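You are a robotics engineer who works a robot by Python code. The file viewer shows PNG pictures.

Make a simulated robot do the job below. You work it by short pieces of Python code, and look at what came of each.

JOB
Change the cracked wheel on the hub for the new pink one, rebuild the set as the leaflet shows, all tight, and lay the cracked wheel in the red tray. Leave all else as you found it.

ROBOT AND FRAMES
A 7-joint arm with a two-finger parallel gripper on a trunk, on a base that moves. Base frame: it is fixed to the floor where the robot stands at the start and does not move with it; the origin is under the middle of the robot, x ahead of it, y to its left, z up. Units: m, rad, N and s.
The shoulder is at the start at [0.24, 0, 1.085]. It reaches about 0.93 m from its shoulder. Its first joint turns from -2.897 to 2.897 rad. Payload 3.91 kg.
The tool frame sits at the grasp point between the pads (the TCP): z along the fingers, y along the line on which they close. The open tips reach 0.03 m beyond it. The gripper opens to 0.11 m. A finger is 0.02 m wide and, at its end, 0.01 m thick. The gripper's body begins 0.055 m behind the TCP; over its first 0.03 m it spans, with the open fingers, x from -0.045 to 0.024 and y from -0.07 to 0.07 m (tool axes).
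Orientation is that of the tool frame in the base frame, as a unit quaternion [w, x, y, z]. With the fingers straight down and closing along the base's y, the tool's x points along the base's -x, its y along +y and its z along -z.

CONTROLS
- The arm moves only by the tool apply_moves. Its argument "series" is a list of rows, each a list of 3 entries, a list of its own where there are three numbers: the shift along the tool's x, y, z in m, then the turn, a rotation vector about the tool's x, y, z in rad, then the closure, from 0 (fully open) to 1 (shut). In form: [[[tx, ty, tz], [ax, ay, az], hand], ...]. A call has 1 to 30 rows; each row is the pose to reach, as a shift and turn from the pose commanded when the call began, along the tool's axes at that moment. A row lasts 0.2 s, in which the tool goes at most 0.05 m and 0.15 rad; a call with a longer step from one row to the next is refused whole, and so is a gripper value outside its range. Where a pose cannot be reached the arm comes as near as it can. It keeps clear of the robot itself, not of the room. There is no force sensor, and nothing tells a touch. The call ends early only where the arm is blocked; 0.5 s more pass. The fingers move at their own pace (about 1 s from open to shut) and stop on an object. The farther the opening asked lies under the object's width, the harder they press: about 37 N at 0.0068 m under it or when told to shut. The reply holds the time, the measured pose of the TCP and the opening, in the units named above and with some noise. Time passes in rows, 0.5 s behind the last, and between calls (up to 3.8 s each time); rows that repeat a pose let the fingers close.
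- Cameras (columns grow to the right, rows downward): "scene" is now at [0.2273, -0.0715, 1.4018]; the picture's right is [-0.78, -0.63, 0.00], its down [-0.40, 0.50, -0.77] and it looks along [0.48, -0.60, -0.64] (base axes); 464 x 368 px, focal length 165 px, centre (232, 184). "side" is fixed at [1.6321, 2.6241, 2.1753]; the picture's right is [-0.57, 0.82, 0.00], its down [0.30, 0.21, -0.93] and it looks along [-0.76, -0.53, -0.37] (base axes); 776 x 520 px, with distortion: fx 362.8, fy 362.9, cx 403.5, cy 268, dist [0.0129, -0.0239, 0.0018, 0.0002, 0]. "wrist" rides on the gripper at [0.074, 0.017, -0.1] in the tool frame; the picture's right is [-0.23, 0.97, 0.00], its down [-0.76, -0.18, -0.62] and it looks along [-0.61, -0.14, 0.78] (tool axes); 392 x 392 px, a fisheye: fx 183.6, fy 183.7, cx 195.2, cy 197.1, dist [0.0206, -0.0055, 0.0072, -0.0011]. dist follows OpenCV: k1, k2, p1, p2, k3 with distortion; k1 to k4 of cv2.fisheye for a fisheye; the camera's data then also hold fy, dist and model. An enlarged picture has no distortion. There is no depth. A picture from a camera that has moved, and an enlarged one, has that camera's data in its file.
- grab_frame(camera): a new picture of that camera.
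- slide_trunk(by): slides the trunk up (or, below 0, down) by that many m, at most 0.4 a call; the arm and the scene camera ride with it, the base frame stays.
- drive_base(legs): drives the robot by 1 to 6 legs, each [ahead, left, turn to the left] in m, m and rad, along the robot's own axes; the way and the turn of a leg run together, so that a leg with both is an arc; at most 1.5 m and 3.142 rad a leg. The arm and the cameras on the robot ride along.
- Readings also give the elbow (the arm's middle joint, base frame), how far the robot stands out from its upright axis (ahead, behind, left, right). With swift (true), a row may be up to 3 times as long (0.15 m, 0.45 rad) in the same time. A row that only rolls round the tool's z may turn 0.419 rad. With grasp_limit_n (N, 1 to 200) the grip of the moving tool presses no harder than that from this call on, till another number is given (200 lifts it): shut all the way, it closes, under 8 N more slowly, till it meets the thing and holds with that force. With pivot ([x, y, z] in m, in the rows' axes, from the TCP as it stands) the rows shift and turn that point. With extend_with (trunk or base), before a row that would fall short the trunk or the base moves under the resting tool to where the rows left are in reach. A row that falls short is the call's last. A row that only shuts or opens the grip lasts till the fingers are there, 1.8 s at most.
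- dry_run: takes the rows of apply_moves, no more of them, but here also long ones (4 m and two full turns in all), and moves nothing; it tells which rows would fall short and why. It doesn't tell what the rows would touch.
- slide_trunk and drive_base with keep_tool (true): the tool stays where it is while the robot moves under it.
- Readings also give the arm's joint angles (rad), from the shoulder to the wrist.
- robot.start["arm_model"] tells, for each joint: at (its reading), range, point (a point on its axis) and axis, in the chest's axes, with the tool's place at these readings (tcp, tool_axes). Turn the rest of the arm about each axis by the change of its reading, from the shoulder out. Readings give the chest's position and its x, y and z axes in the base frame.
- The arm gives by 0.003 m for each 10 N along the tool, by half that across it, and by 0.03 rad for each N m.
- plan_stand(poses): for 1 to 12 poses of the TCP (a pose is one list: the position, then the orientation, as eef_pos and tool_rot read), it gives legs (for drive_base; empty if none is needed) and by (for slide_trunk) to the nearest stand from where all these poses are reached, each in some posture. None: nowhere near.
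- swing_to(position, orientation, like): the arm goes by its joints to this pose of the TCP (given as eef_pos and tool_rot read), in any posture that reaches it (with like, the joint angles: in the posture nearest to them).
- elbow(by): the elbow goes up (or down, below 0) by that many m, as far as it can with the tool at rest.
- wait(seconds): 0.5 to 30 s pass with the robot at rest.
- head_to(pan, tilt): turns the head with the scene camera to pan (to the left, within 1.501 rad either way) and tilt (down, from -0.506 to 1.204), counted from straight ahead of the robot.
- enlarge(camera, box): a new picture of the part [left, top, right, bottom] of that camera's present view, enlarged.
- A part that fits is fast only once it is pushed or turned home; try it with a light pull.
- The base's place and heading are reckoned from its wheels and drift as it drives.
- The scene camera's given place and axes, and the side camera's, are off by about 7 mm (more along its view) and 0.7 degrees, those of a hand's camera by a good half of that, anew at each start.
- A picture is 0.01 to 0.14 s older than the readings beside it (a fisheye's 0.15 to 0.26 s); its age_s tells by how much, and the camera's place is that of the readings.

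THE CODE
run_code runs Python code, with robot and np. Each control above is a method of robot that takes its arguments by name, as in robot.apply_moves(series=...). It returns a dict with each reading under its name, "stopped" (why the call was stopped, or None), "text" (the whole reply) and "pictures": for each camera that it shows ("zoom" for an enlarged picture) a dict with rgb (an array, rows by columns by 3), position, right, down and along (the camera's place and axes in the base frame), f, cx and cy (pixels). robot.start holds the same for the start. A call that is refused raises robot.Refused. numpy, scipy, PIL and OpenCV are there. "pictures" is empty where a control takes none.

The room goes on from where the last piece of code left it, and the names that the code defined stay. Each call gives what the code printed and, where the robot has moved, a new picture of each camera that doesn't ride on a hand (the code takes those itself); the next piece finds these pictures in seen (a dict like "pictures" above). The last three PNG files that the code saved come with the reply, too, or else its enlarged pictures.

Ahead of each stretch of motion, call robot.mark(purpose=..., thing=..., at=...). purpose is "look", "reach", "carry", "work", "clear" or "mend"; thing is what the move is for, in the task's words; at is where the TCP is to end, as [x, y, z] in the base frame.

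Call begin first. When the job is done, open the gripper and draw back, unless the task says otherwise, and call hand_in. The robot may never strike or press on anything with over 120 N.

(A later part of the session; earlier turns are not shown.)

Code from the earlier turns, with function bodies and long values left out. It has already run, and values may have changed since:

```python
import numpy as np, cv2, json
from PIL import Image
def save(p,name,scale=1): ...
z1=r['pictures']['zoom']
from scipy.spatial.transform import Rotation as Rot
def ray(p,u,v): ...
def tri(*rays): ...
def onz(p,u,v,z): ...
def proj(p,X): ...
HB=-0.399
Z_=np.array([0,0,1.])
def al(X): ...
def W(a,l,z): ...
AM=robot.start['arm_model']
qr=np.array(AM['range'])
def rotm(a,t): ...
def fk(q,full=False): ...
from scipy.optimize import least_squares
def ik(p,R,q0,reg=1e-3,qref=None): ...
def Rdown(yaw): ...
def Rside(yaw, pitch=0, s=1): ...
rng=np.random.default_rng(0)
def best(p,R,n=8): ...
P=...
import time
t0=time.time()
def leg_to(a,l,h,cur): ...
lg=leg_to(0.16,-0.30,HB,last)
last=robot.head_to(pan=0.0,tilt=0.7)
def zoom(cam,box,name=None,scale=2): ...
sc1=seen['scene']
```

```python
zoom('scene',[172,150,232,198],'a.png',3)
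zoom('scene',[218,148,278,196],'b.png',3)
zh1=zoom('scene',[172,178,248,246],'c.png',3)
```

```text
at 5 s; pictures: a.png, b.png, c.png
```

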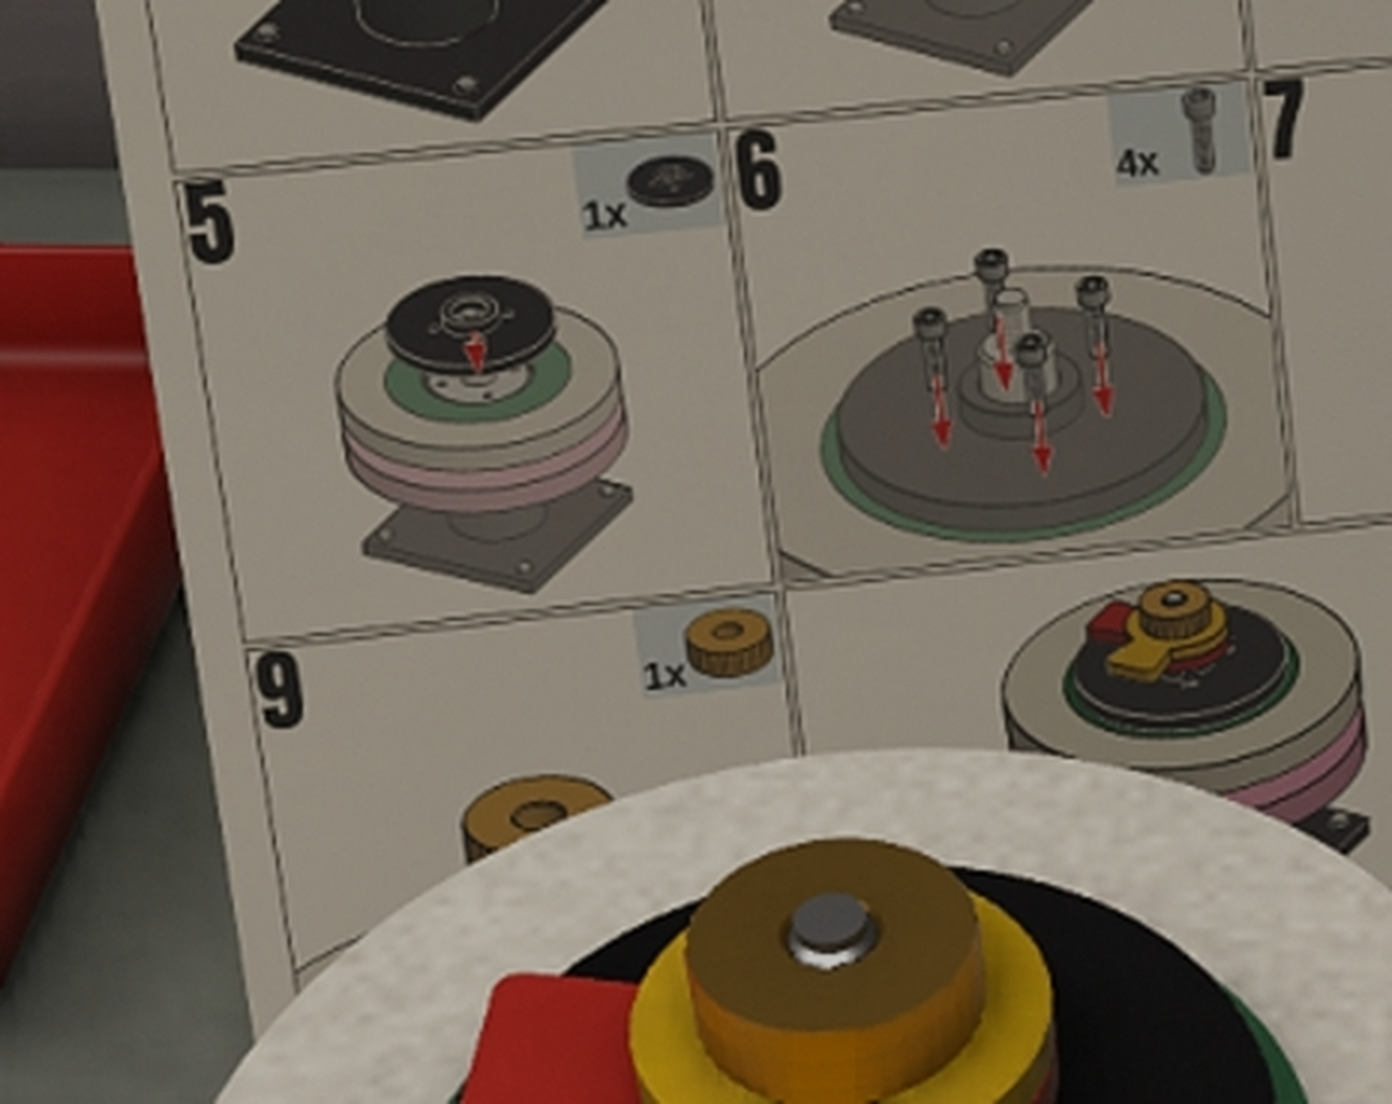

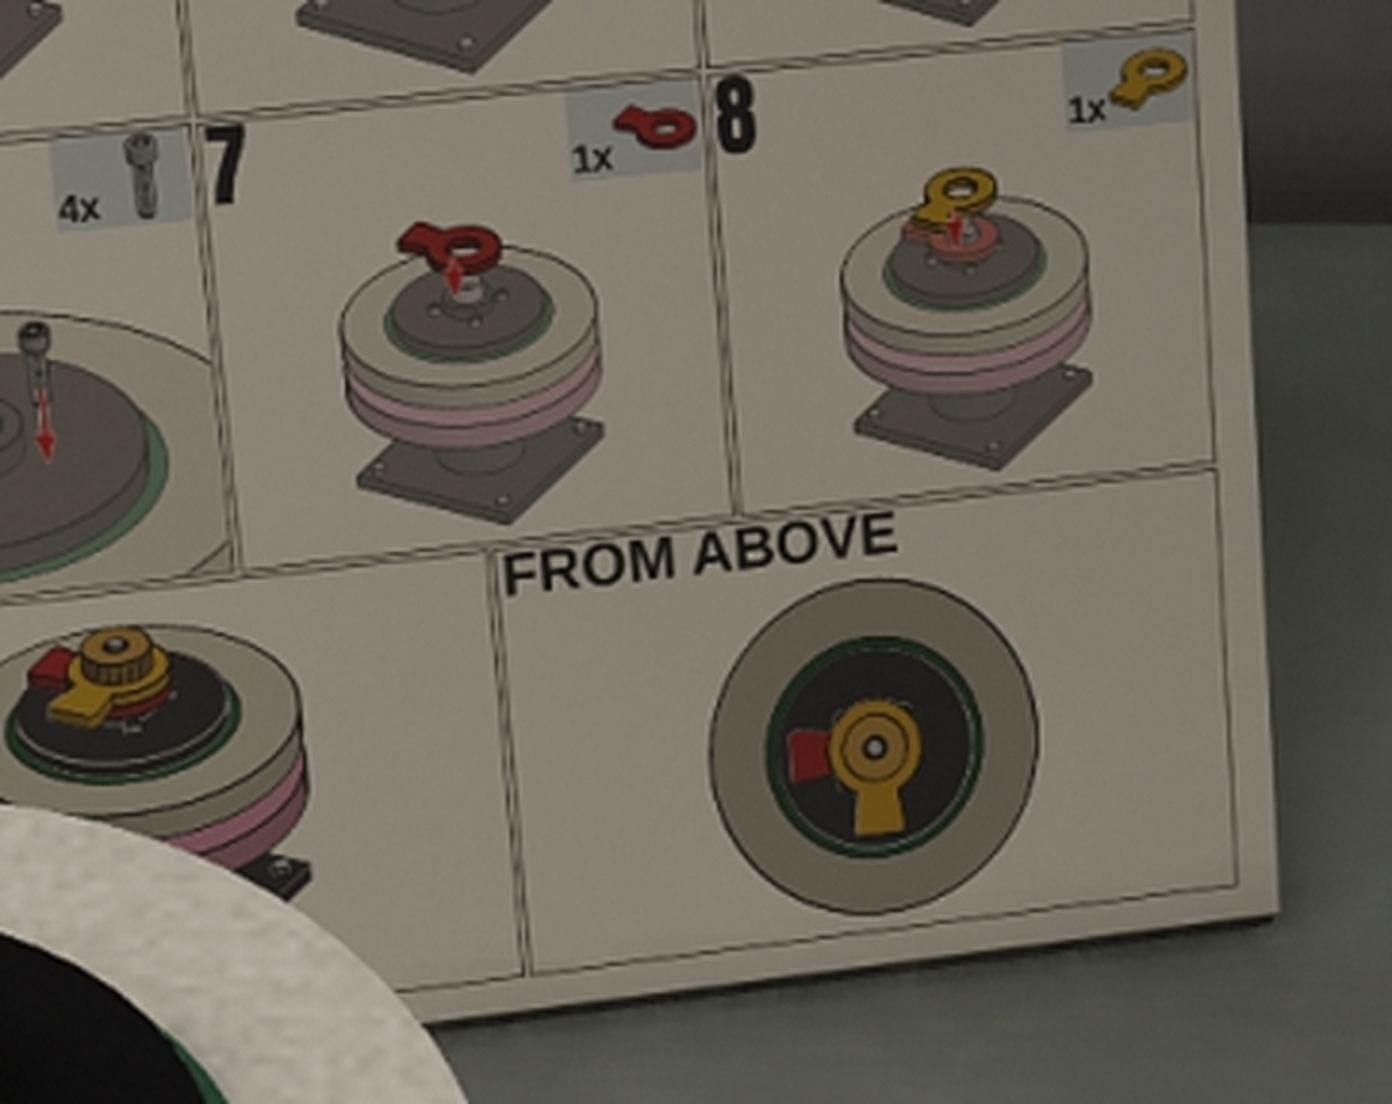

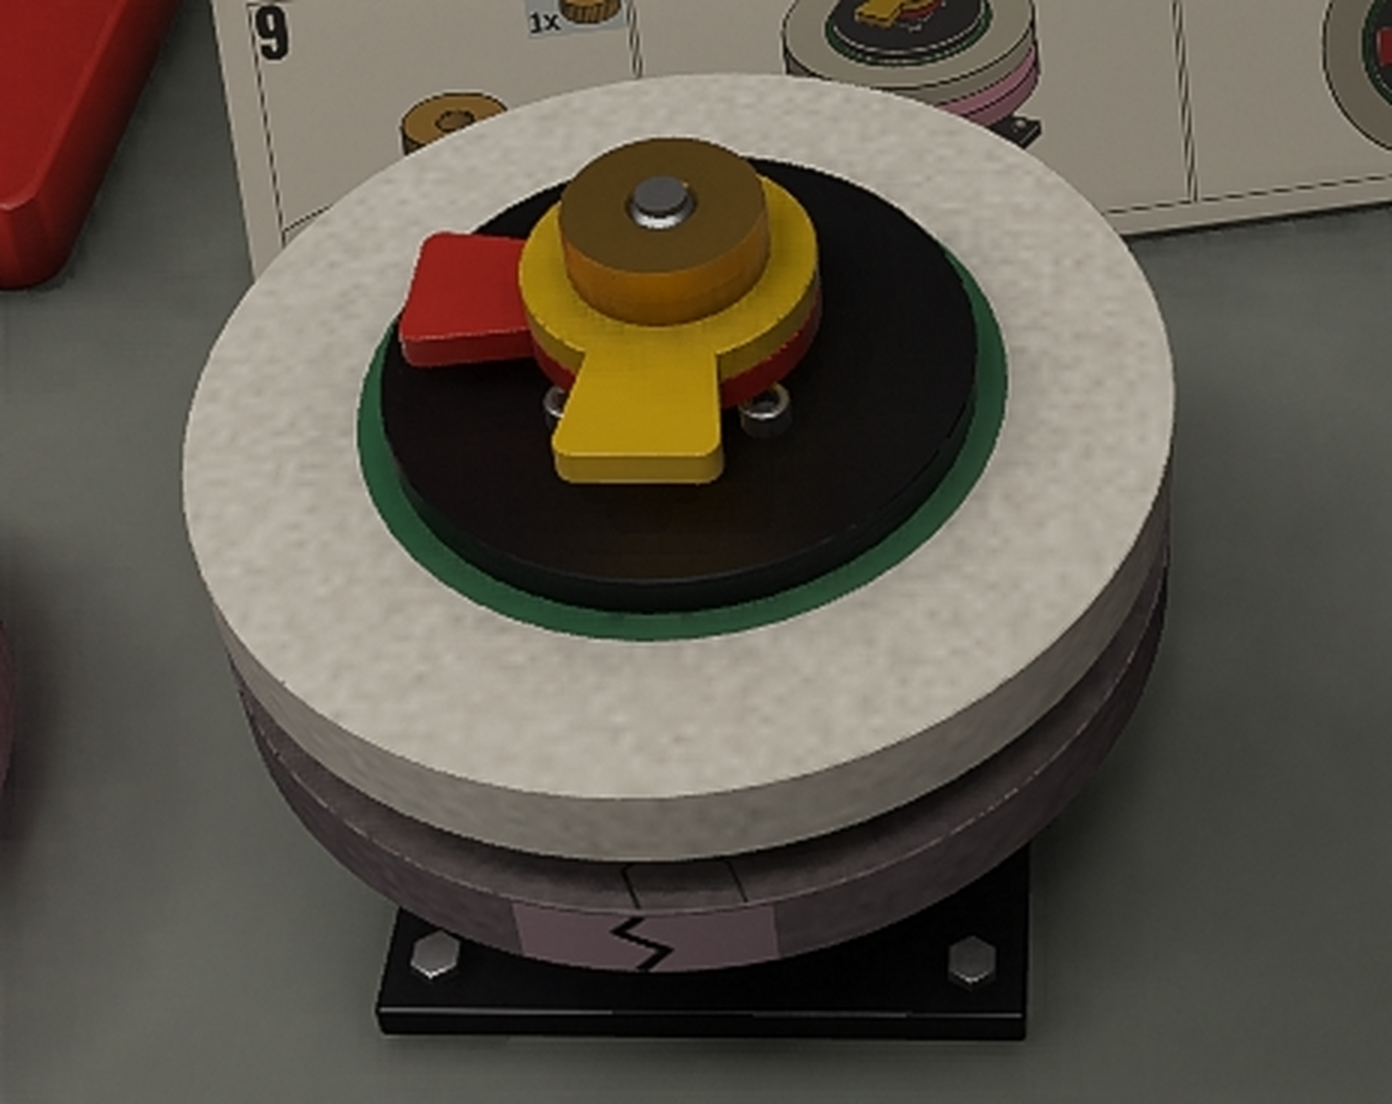

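```python
zl=zoom('scene',[218,148,278,196])
# rectify the FROM ABOVE panel
src=np.float32([[495,549],[1216,468],[1238,886],[529,975]])/3
big=zoom('scene',[168,115,280,200])
# leaflet's corners
print('leaflet corners', [al(onz(big,u/2.5,v/2.5,0.875)) for u,v in [(1090,775)]])
dst=np.float32([[0,0],[900,0],[900,560],[0,560]])
Hm=cv2.getPerspectiveTransform(src,dst)
Image.fromarray(cv2.warpPerspective(zl['rgb'],Hm,(900,560),flags=cv2.INTER_CUBIC)).save('a.png')
zp1=zoom('scene',[95,150,195,265],'b.png',3)
zc1=zoom('scene',[255,190,385,260],'c.png',3)
```

```text
leaflet corners [array([ 1.0189, -0.4995,  0.875 ])]
at 5 s; pictures: a.png, b.png, c.png
```

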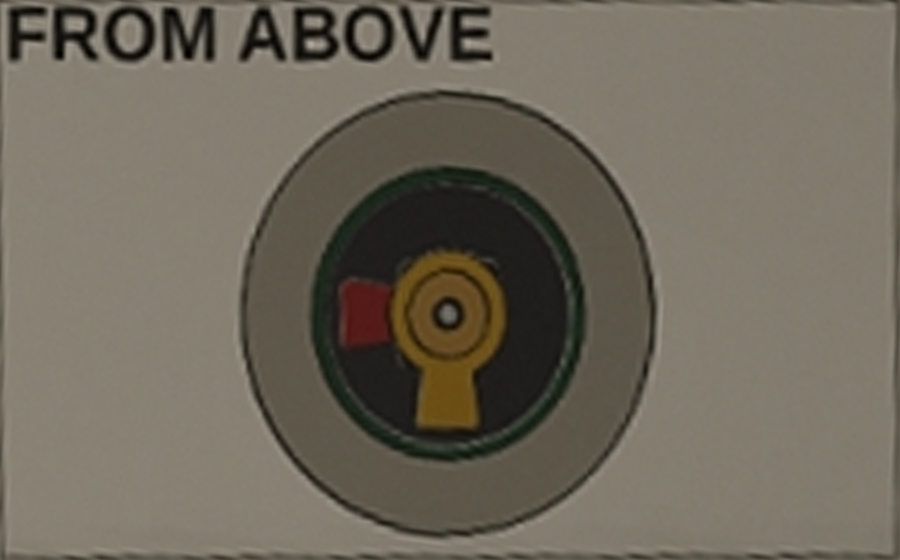

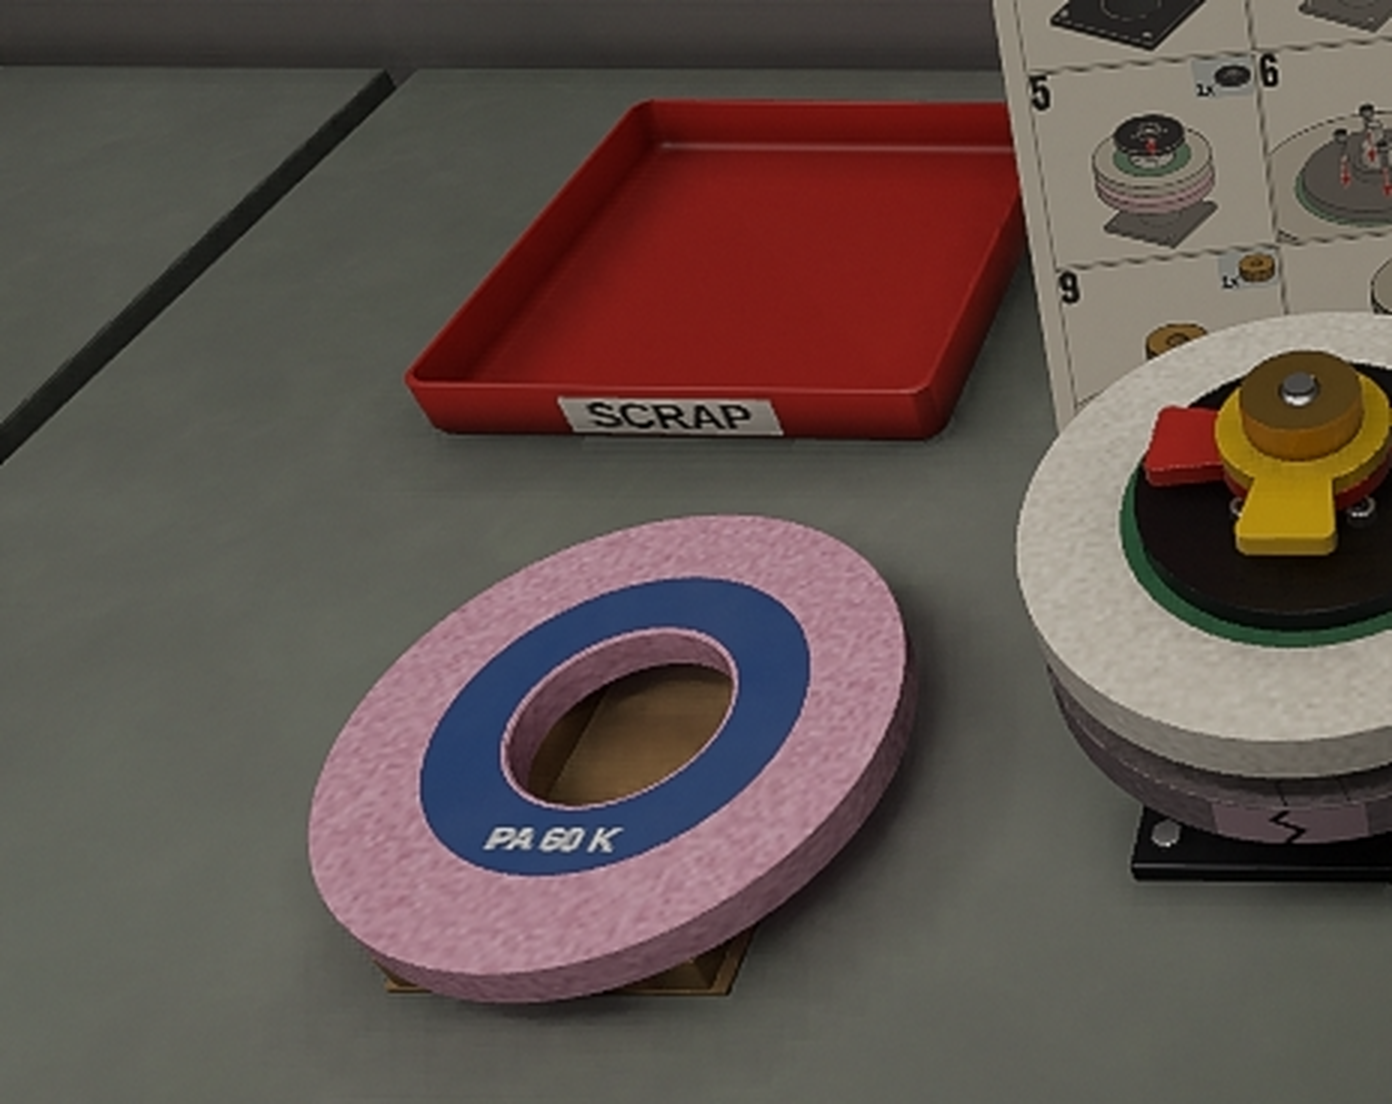

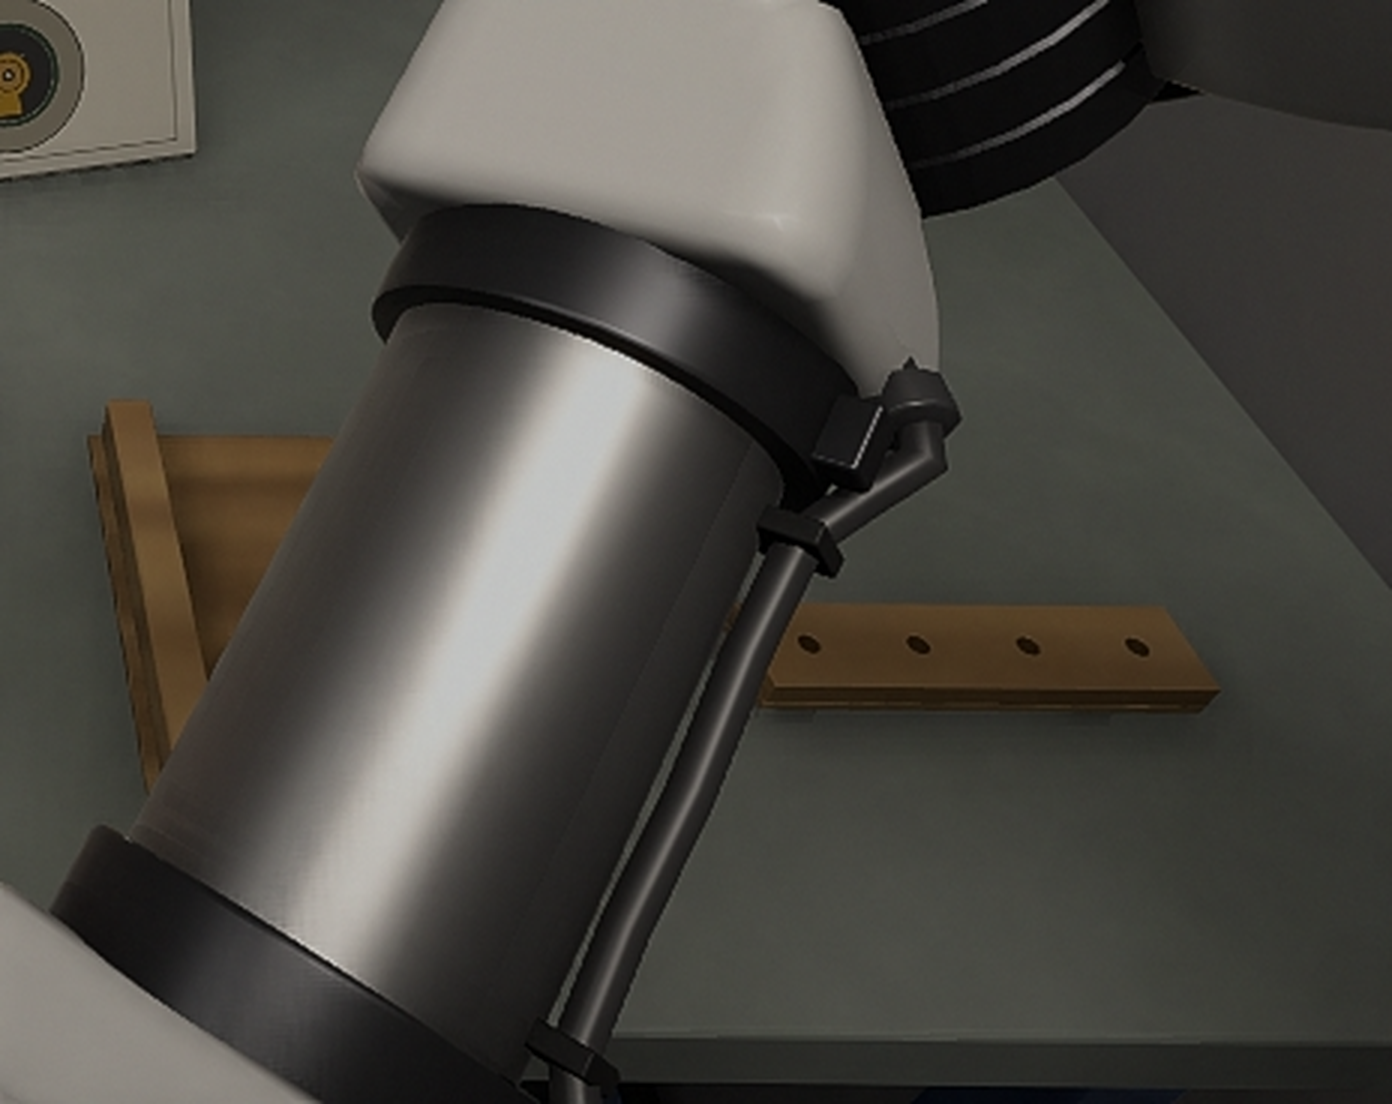

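```python
for n,a,b in [('stud',(416,177),(661,194)),('boltL',(358,690),(435,953)),('boltR',(633,592),(972,958)),('cornerL',(343,725),(376,1008)),('cornerR',(672,611),(1026,1015)),('screwFL',(393,305),(563,402))]:
    X,e=tri(ray(z1,a[0]/2,a[1]/2),ray(zh1,b[0]/3,b[1]/3)); print(n,al(X),np.round(e,4))
for i in range(4):
    r=robot.grab_frame(camera='wrist'); w=r['pictures']['wrist']; print(r['eef_pos'],r['tool_rot'],w['position'],w['along'],r['joint angles'],r['time'],r['chest position'])
print(r.keys())
```

```text
stud [ 0.7929 -0.23    1.0617] [0.0029 0.0029]
boltL [ 0.7385 -0.1728  0.8938] [0.003 0.003]
boltR [ 0.7367 -0.2868  0.8952] [0.0033 0.0033]
cornerL [ 0.7277 -0.1618  0.8905] [0.0029 0.0029]
cornerR [ 0.7272 -0.2985  0.8882] [0.0037 0.0037]
screwFL [ 0.7728 -0.2104  1.0274] [0.0024 0.0024]
Traceback (most recent call last):
  File "code11", line 5, in <module>
    r=robot.grab_frame(camera='wrist'); w=r['pictures']['wrist']; print(r['eef_pos'],r['tool_rot'],w['position'],w['along'],r['joint angles'],r['time'],r['chest position'])
                                                                        ~^^^^^^^^^^^
KeyError: 'eef_pos'
at 5 s; pictures: none, as the robot has not moved
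```

```python
for i in range(3):
    r=robot.grab_frame(camera='wrist'); w=r['pictures']['wrist']; print(w['position'],w['along'],w['right'])
print(r.keys(), r['text'])
def fit_circle_on_axis(p,pts,cxy):
    # radius and height of a circle centred on the vertical axis cxy
    def f(v): return [np.linalg.norm(onz(p,u,w_,v[1])[:2]-cxy)-v[0] for u,w_ in pts]
    s=least_squares(f,[0.05,1.0]); return s.x,np.abs(s.fun).max()
def fit_circle(p,pts,z):
    Q=np.array([onz(p,u,v,z)[:2] for u,v in pts]); A=np.c_[2*Q,np.ones(len(Q))]; s=np.linalg.lstsq(A,(Q**2).sum(1),rcond=None)[0]
    r=np.sqrt(s[2]+s[0]**2+s[1]**2); return np.array([s[0],s[1],z]),r,np.abs(np.linalg.norm(Q-s[:2],axis=1)-r).max()
c0=onz(zh1,661/3,194/3,1.056); print(al(c0))
D={'nut top':[(559,210),(767,200),(660,272),(668,138)],'nut bot':[(665,325),(770,250),(567,265)],'yel top':[(519,265),(817,250),(582,353),(717,354)],'flange top':[(380,380),(977,355),(650,580),(760,157)],'white top':[(183,470),(1175,390),(630,798),(700,73)],'white bot':[(640,861),(300,735),(1000,757)],'crack top':[(650,912),(300,770),(1000,800)],'crack bot':[(650,972),(400,900),(1000,868)]}
for k,v in D.items(): print(k,fit_circle_on_axis(zh1,np.array(v)/3,c0[:2]))
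for n,uv in dict(plate_bl=(382,1034),plate_br=(1025,1038)).items(): print(n,al(onz(zh1,uv[0]/3,uv[1]/3,0.872)))
print('pink',[ (al(c),r,e) for c,r,e in [fit_circle(zp1,np.array([(308,830),(906,660),(740,514),(480,974)])/3,0.915),fit_circle(zp1,np.array([(503,760),(737,680),(680,629),(570,806)])/3,0.915)]])
for uv in [(440,433),(935,438)]: print('tray bottom',al(onz(zp1,uv[0]/3,uv[1]/3,0.872)))
for uv in [(408,378),(930,388),(645,100)]: print('tray top',al(onz(zp1,uv[0]/3,uv[1]/3,0.902)))
for uv in [(386,992),(728,994)]: print('pinkcradle',al(onz(zp1,uv[0]/3,uv[1]/3,0.872)))
for uv in [(809,644),(918,645),(1028,646),(1137,647)]: print('strip',al(onz(zc1,uv[0]/3,uv[1]/3,0.89)))
for uv in [(88,437),(700,1038)]: print('cradle,edge',al(onz(zc1,uv[0]/3,uv[1]/3,0.872)))
```

```text
[ 0.0539 -0.774   1.2738] [ 0.5059 -0.3634 -0.7823] [0.584  0.8117 0.0005]
[ 0.0539 -0.774   1.2738] [ 0.5059 -0.3634 -0.7823] [0.584  0.8117 0.0005]
[ 0.0539 -0.774   1.2738] [ 0.5059 -0.3634 -0.7823] [0.584  0.8117 0.0005]
dict_keys(['stopped', 'text', 'taken', 'pictures']) taken
[ 0.8033 -0.2273  1.056 ]
nut top (array([0.0195, 1.0536]), np.float64(0.0005857689136693732))
nut bot (array([0.0527, 0.9863]), np.float64(0.016928915551910388))
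yel top (array([0.029 , 1.0392]), np.float64(0.0002861150992241948))
flange top (array([0.0596, 1.0139]), np.float64(0.0001593624312391101))
white top (array([0.0997, 1.0037]), np.float64(0.00037834377564201216))
white bot (array([0.0969, 0.9791]), np.float64(0.0010793788789830033))
crack top (array([0.097 , 0.9641]), np.float64(6.948973243739442e-05))
crack bot (array([0.0963, 0.9421]), np.float64(0.0009058414993906444))
plate_bl [ 0.7358 -0.1575  0.872 ]
plate_br [ 0.7354 -0.2965  0.872 ]
pink [(array([0.7768, 0.0322, 0.915 ]), np.float64(0.10012032170607975), np.float64(0.0001755954681274402)), (array([0.7772, 0.0326, 0.915 ]), np.float64(0.03943763988480184), np.float64(8.806149198414825e-05))]
tray bottom [0.9692 0.221  0.872 ]
tray bottom [ 0.9668 -0.0171  0.872 ]
tray top [0.9752 0.2259 0.902 ]
tray top [ 0.9693 -0.0213  0.902 ]
tray top [1.2192 0.2199 0.902 ]
pinkcradle [0.6923 0.0926 0.872 ]
pinkcradle [ 0.6921 -0.0258  0.872 ]
strip [ 0.7587 -0.6511  0.89  ]
strip [ 0.7585 -0.6869  0.89  ]
strip [ 0.7582 -0.723   0.89  ]
strip [ 0.758  -0.7587  0.89  ]
cradle,edge [ 0.8598 -0.4294  0.872 ]
cradle,edge [ 0.6411 -0.5738  0.872 ]
at 5 s; pictures: none, as the robot has not moved
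```

```python
def q2R(q): return Rot.from_quat([q[1],q[2],q[3],q[0]]).as_matrix()
def R2q(R):
    x,y,z,w=Rot.from_matrix(R).as_quat(); return [float(w),float(x),float(y),float(z)]
RB=rotm(Z_,HB)
def Dn(yaw): return RB@Rdown(yaw)
def yaw_of(R): 
    y=RB.T@R[:,1]; return np.arctan2(-y[0],y[1])
class St: pass
st=St(); st.g=0.0
LOG=[]
def meas(r=None):
    r=r or st.last; return np.array(r['eef_pos']),q2R(r['tool_rot'])
def sync(r):
    st.last=r; st.p,st.R=meas(r)
def G(width): return float(np.clip(1-width/0.11,0,1))
def rows_from(poses):
    return [[[float(v) for v in st.R.T@(p-st.p)],[float(v) for v in Rot.from_matrix(st.R.T@R).as_rotvec()],float(g)] for p,R,g in poses]
def show(r):
    p,R=meas(r); e=Rot.from_matrix(R@st.R.T).as_rotvec()
    print('t',r['time'],'stop',r['stopped'],'| alz',al(p),'yaw %.3f'%yaw_of(R),'err mm',np.round(al(p-st.p)*1000,1),'rot',np.round(RB.T@e,3),'w',r['gripper_width'],'\n   q',r['joint angles'],'elb',np.round(al(r['elbow']),2),'trunk',r['trunk travel left (down, up)'])
def run(poses,quiet=False,**kw):
    for i in range(0,len(poses),30):
        ch=poses[i:i+30]
        r=robot.apply_moves(series=rows_from(ch),**kw); st.last=r
        st.p,st.R,st.g=ch[-1][0].copy(),ch[-1][1].copy(),ch[-1][2]
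        LOG.append((st.p.copy(),st.R.copy(),{k:v for k,v in r.items() if k!='pictures'}))
        if r['stopped']:
            print('STOPPED',r['text']); show(r); sync(r); return r
    if not quiet: show(r)
    return r
def path(wps,v=0.04,w=0.13,start=None,blend=0.03,ease=True):
    # wps: (p,R,g); corners rounded, speed eased at the ends
    P=[start or (st.p,st.R,st.g)]+list(wps)
    pts=[];rots=[];gs=[]
    for (p0,Ra,g0),(p1,Rb,g1) in zip(P[:-1],P[1:]):
        rv=Rot.from_matrix(Rb@Ra.T).as_rotvec(); T=max(np.linalg.norm(p1-p0)/v,np.linalg.norm(rv)/w,0.2); n=max(int(np.ceil(T*20)),2)
        for s in np.arange(n)/n:
            pts.append(p0+(p1-p0)*s); rots.append(Rot.from_rotvec(rv*s).as_matrix()@Ra); gs.append(g0+(g1-g0)*s)
    pts.append(P[-1][0]);rots.append(P[-1][1]);gs.append(P[-1][2]); pts=np.array(pts)
    k=int(blend/v*20)
    if k>1 and len(wps)>1:
        sm=pts.copy()
        for i in range(len(pts)):
            kk=min(k,i,len(pts)-1-i); sm[i]=pts[i-kk:i+kk+1].mean(0)
        pts=sm
    N=len(pts)-1; n=int(np.ceil(N/20))
    if ease and n>=2:
        sp=np.array([0.5]+[1.0]*(n-1)+[0.5]) if n<4 else np.array([0.5]+[1.0]*(n-1)+[0.6,0.25])
    else: sp=np.ones(n)
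    idx=np.round(np.cumsum(sp)/sp.sum()*N).astype(int)
    return [(pts[i],rots[i],gs[i]) for i in idx]
def dry(poses):
    k=max(1,int(np.ceil(len(poses)/30))); ps=poses[::-1][::k][::-1]
    print(robot.dry_run(series=rows_from(ps))['text'])
def mark(purpose,thing,p): robot.mark(purpose=purpose,thing=thing,at=[float(v) for v in p])
HUB=W(0.803,-0.2273,0)
mark('reach','knurled nut',HUB+Z_*1.07)
r=robot.slide_trunk(by=0.08); sync(r); show(r)
def chest(r=None):
    r=r or st.last; return np.array(r['chest position']),np.array(r['chest axes']).T
def ikw(p,R,q0=None):
    c,C=chest(); q0=np.array(st.last['joint angles']) if q0 is None else q0
    return ik(C.T@(p-c),C.T@R,q0)
def follow(poses):
    q=np.array(st.last['joint angles']); out=[]
    for p,R,g in poses:
        q,e=ikw(p,R,q); out.append(np.r_[q,e])
    return np.array(out)
pp=path([(W(0.72,-0.42,1.2),Dn(0),0.2),(HUB+Z_*1.15,Dn(0),0.4)])
dry(pp); print(follow(pp)[::3])
```

```text
t 6.6 stop None | alz [ 0.4243 -0.7096  1.2518] yaw 0.005 err mm [0. 0. 0.] rot [0. 0. 0.] w 0.1102 
   q [0.49, 1.981, 1.084, 1.813, 1.026, 1.897, 0.642] elb [ 0.68 -0.49  1.32] trunk [-0.68, 0.002]
every row is in reach
[[ 0.4375  1.9634  1.0582  1.8499  1.0191  1.9066  0.6525  0.    ]
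 [ 0.1362  1.8288  0.9157  2.0527  0.9918  1.9861  0.739   0.    ]
 [-0.2241  1.7633  0.8699  2.1552  0.9737  2.007   1.0051  0.    ]
 [-0.5693  1.7298  0.9079  2.1491  1.0324  2.007   1.3877  0.    ]
 [-0.8579  1.6818  0.971   2.1152  1.1318  2.007   1.7545  0.    ]
 [-1.0891  1.6232  1.0484  2.0328  1.2696  2.0071  2.12    0.    ]]
at 7 s; pictures: scene, side
```

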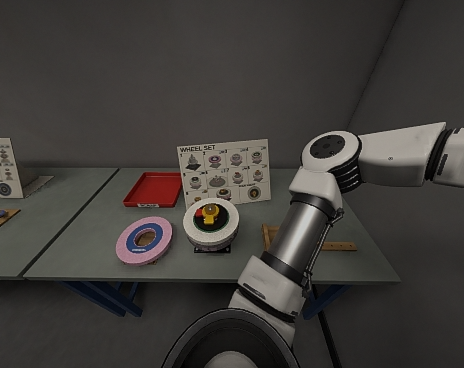

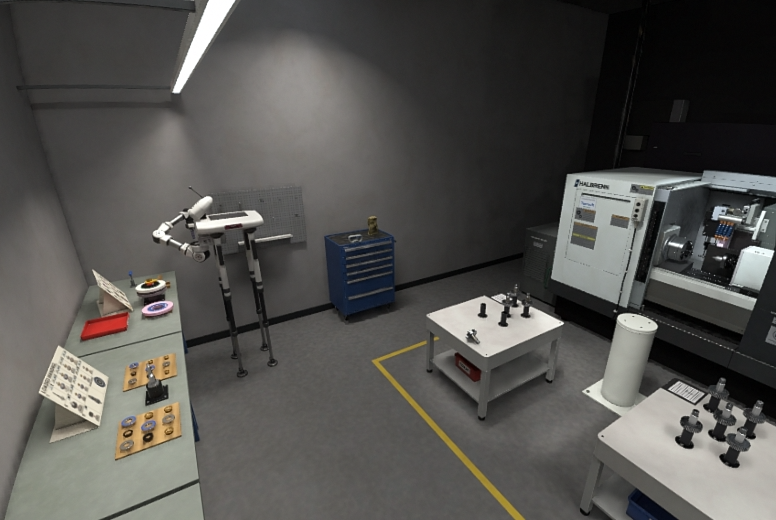

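```python
zh2=zoom('scene',[175,190,250,260])
pp=path([(W(0.72,-0.44,1.2),Dn(-0.3),0.2),(HUB+Z_*1.125,Dn(-0.6),0.4)])
r=run(pp)
def wrist(name=None,scale=2.5):
    p=robot.grab_frame(camera='wrist')['pictures']['wrist']; p['cmd']=(st.p.copy(),st.R.copy()); p['meas']=meas()
    if name: save(p,name,scale)
    return p
w1=wrist('a.png')
print(st.R.T@(w1['position']-st.p), meas()[1].T@(w1['position']-meas()[0]))
def wz(X,half=33,name=None,scale=2.5,cam='wrist',base=None):
    base=base or robot.grab_frame(camera=cam)['pictures'][cam]
    u,v=proj(base,X)[0]; H_,W_=base['rgb'].shape[:2]
    hx=half*W_/H_
    u=np.clip(u,hx,W_-hx); v=np.clip(v,half,H_-half)
    p=zoom(cam,[u-hx,v-half,u+hx,v+half],name,scale); p['cmd']=(st.p.copy(),st.R.copy()); p['meas']=meas(); return p
wz1=wz(HUB+Z_*1.04,60,'b.png')
print({k:v for k,v in wz1.items() if k!='rgb'})
```

```text
t 10.8 stop None | alz [ 0.8031 -0.2255  1.1259] yaw -0.603 err mm [0.1 1.8 0.9] rot [-0.004  0.    -0.003] w 0.0662 
   q [-1.232, 1.752, 1.227, 2.026, 1.248, 1.789, 2.887] elb [0.55 0.02 1.24] trunk [-0.68, 0.002]
[ 0.0738  0.0201 -0.1013] [ 0.0727  0.018  -0.1006]
{'position': array([ 0.6286, -0.4485,  1.2263]), 'right': array([ 0.9432,  0.3322, -0.0016]), 'down': array([ 0.2609, -0.7376,  0.6228]), 'along': array([ 0.2057, -0.5879, -0.7823]), 'f': 507.3, 'cx': 202.8, 'cy': 368.0, 'age_s': 0.194, 'cmd': (array([ 0.6516, -0.5214,  1.125 ]), array([[-0.5411,  0.8409,  0.    ],
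       [ 0.8409,  0.5411,  0.    ],
       [ 0.    ,  0.    , -1.    ]])), 'meas': (array([ 0.6524, -0.5198,  1.1259]), array([[-0.539 ,  0.8423, -0.0019],
       [ 0.8423,  0.539 , -0.0035],
       [-0.0019, -0.0035, -1.    ]]))}
at 11 s; pictures: scene, side, a.png, b.png
```

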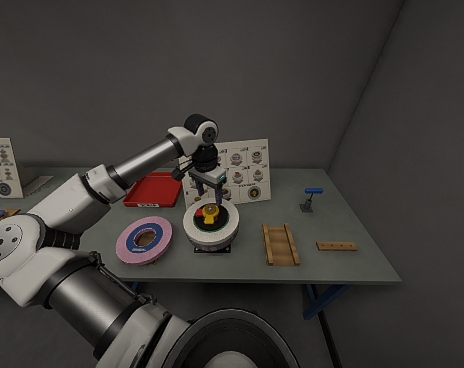

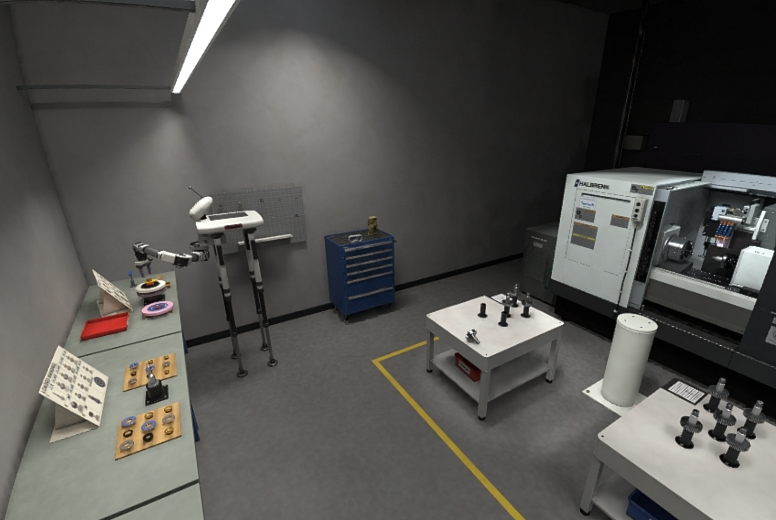

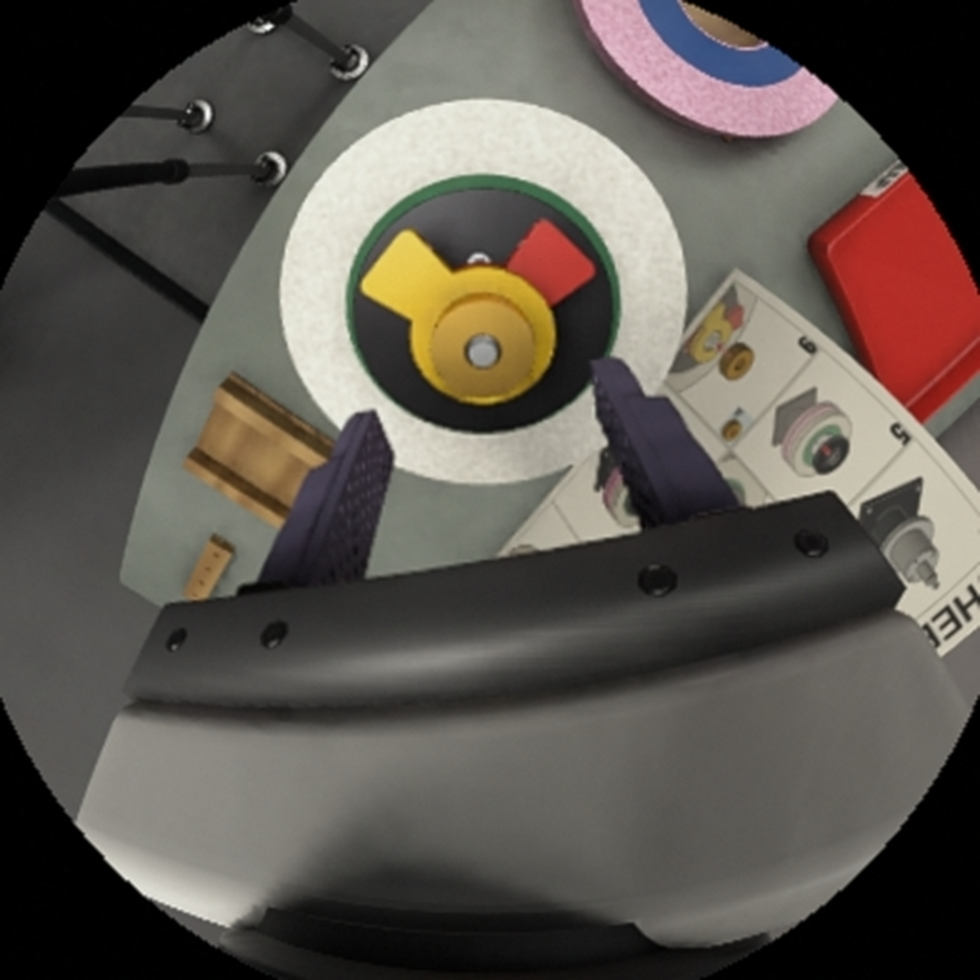

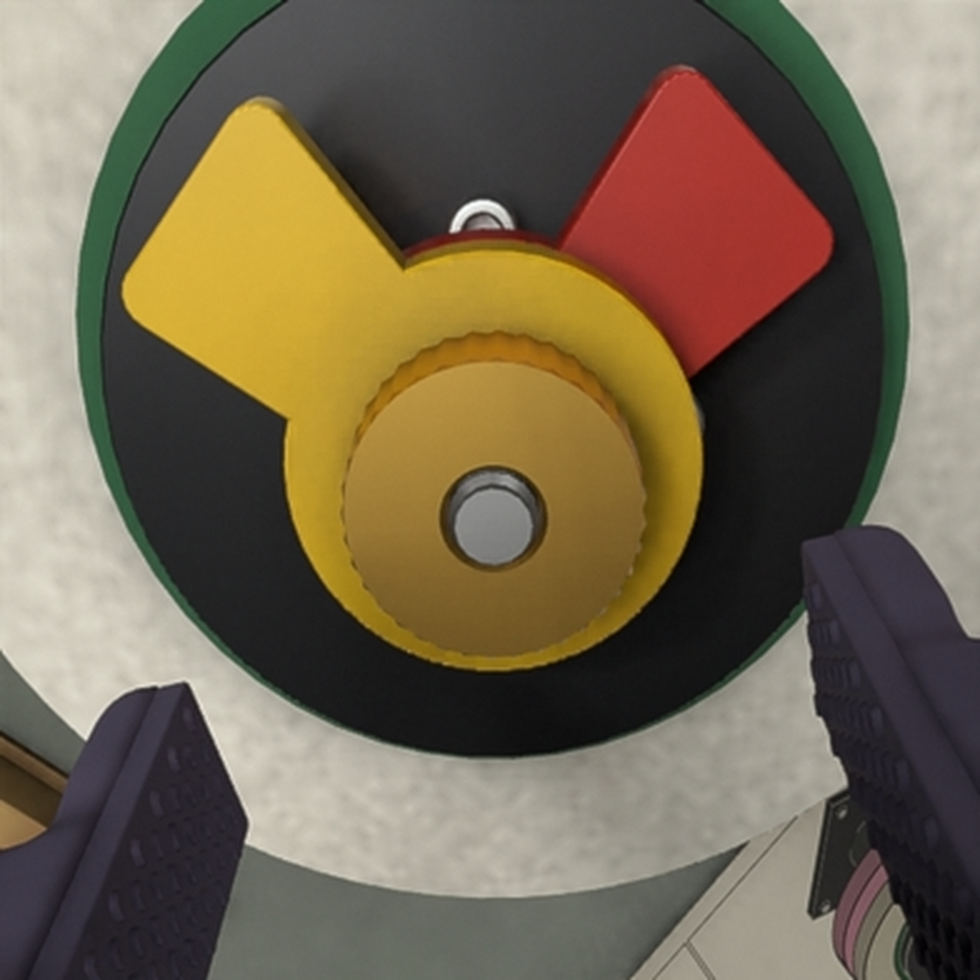

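```python
zk=zoom('scene',[285,175,345,223],'a.png',2.5)
zr=zoom('scene',[255,205,365,280],'b.png',2.5)
zg=zoom('scene',[165,140,260,235],'c.png',2.5)
# nominal mount, from the start picture
w0=robot.start['pictures']['wrist']; Rt0=np.array(AM['tool_axes']).T
Cm=Rt0.T@np.stack([w0['right'],w0['down'],w0['along']],1); U,_,Vt=np.linalg.svd(Cm); Cm=U@Vt; print(Cm.T)
cm=np.array([0.074,0.017,-0.1])
def toolcam(p,Cm_=None,cm_=None):
    C=Cm if Cm_ is None else Cm_; c=cm if cm_ is None else cm_
    d={k:v for k,v in p.items() if k not in('position','right','down','along')}
    d.update(position=c,right=C[:,0],down=C[:,1],along=C[:,2]); return d
t=toolcam(wz1); wd=0.0662/2
print(proj(t,[[0.01,-wd,0.03],[-0.01,-wd,0.03],[0.01,wd,0.03],[-0.01,wd,0.03]])*2.5)
for uv in [(187,684),(247,824),(803,543),(818,712)]: print(onz(t,uv[0]/2.5,uv[1]/2.5,0.03))
print('stud',al(onz(wz1,493/2.5,525/2.5,1.056)))
for k,pts,z in [('nut',[(343,510),(646,510),(495,361),(495,657)],1.054),('flange',[(103,330),(884,330),(495,756),(200,85),(790,85)],1.0135)]:
    c,r_,e=fit_circle(wz1,np.array(pts)/2.5,z); print(k,al(c),r_,e)
c,r_,e=fit_circle(w1,np.array([(279,290),(688,290),(484,98),(484,484)])/2.5,1.0035); print('white',al(c),r_,e)
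```

```text
[[-0.2275  0.9738  0.0002]
 [-0.7622 -0.178  -0.6224]
 [-0.606  -0.1417  0.7827]]
[[213.2044 720.6397]
 [271.6155 856.7822]
 [784.5999 599.0343]
 [800.6021 753.4726]]
[ 0.0151 -0.0343  0.03  ]
[-0.0046 -0.0344  0.03  ]
[0.0159 0.0356 0.03  ]
[-0.0049  0.0355  0.03  ]
stud [ 0.7963 -0.2195  1.056 ]
nut [ 0.7965 -0.2194  1.054 ] 0.02092317959131228 5.1988449708814666e-05
flange [ 0.7962 -0.2195  1.0135] 0.06269739095004448 0.00031368836069595174
white [ 0.7953 -0.2196  1.0035] 0.10516797909428134 0.00021350732183249288
at 11 s; pictures: a.png, b.png, c.png
```

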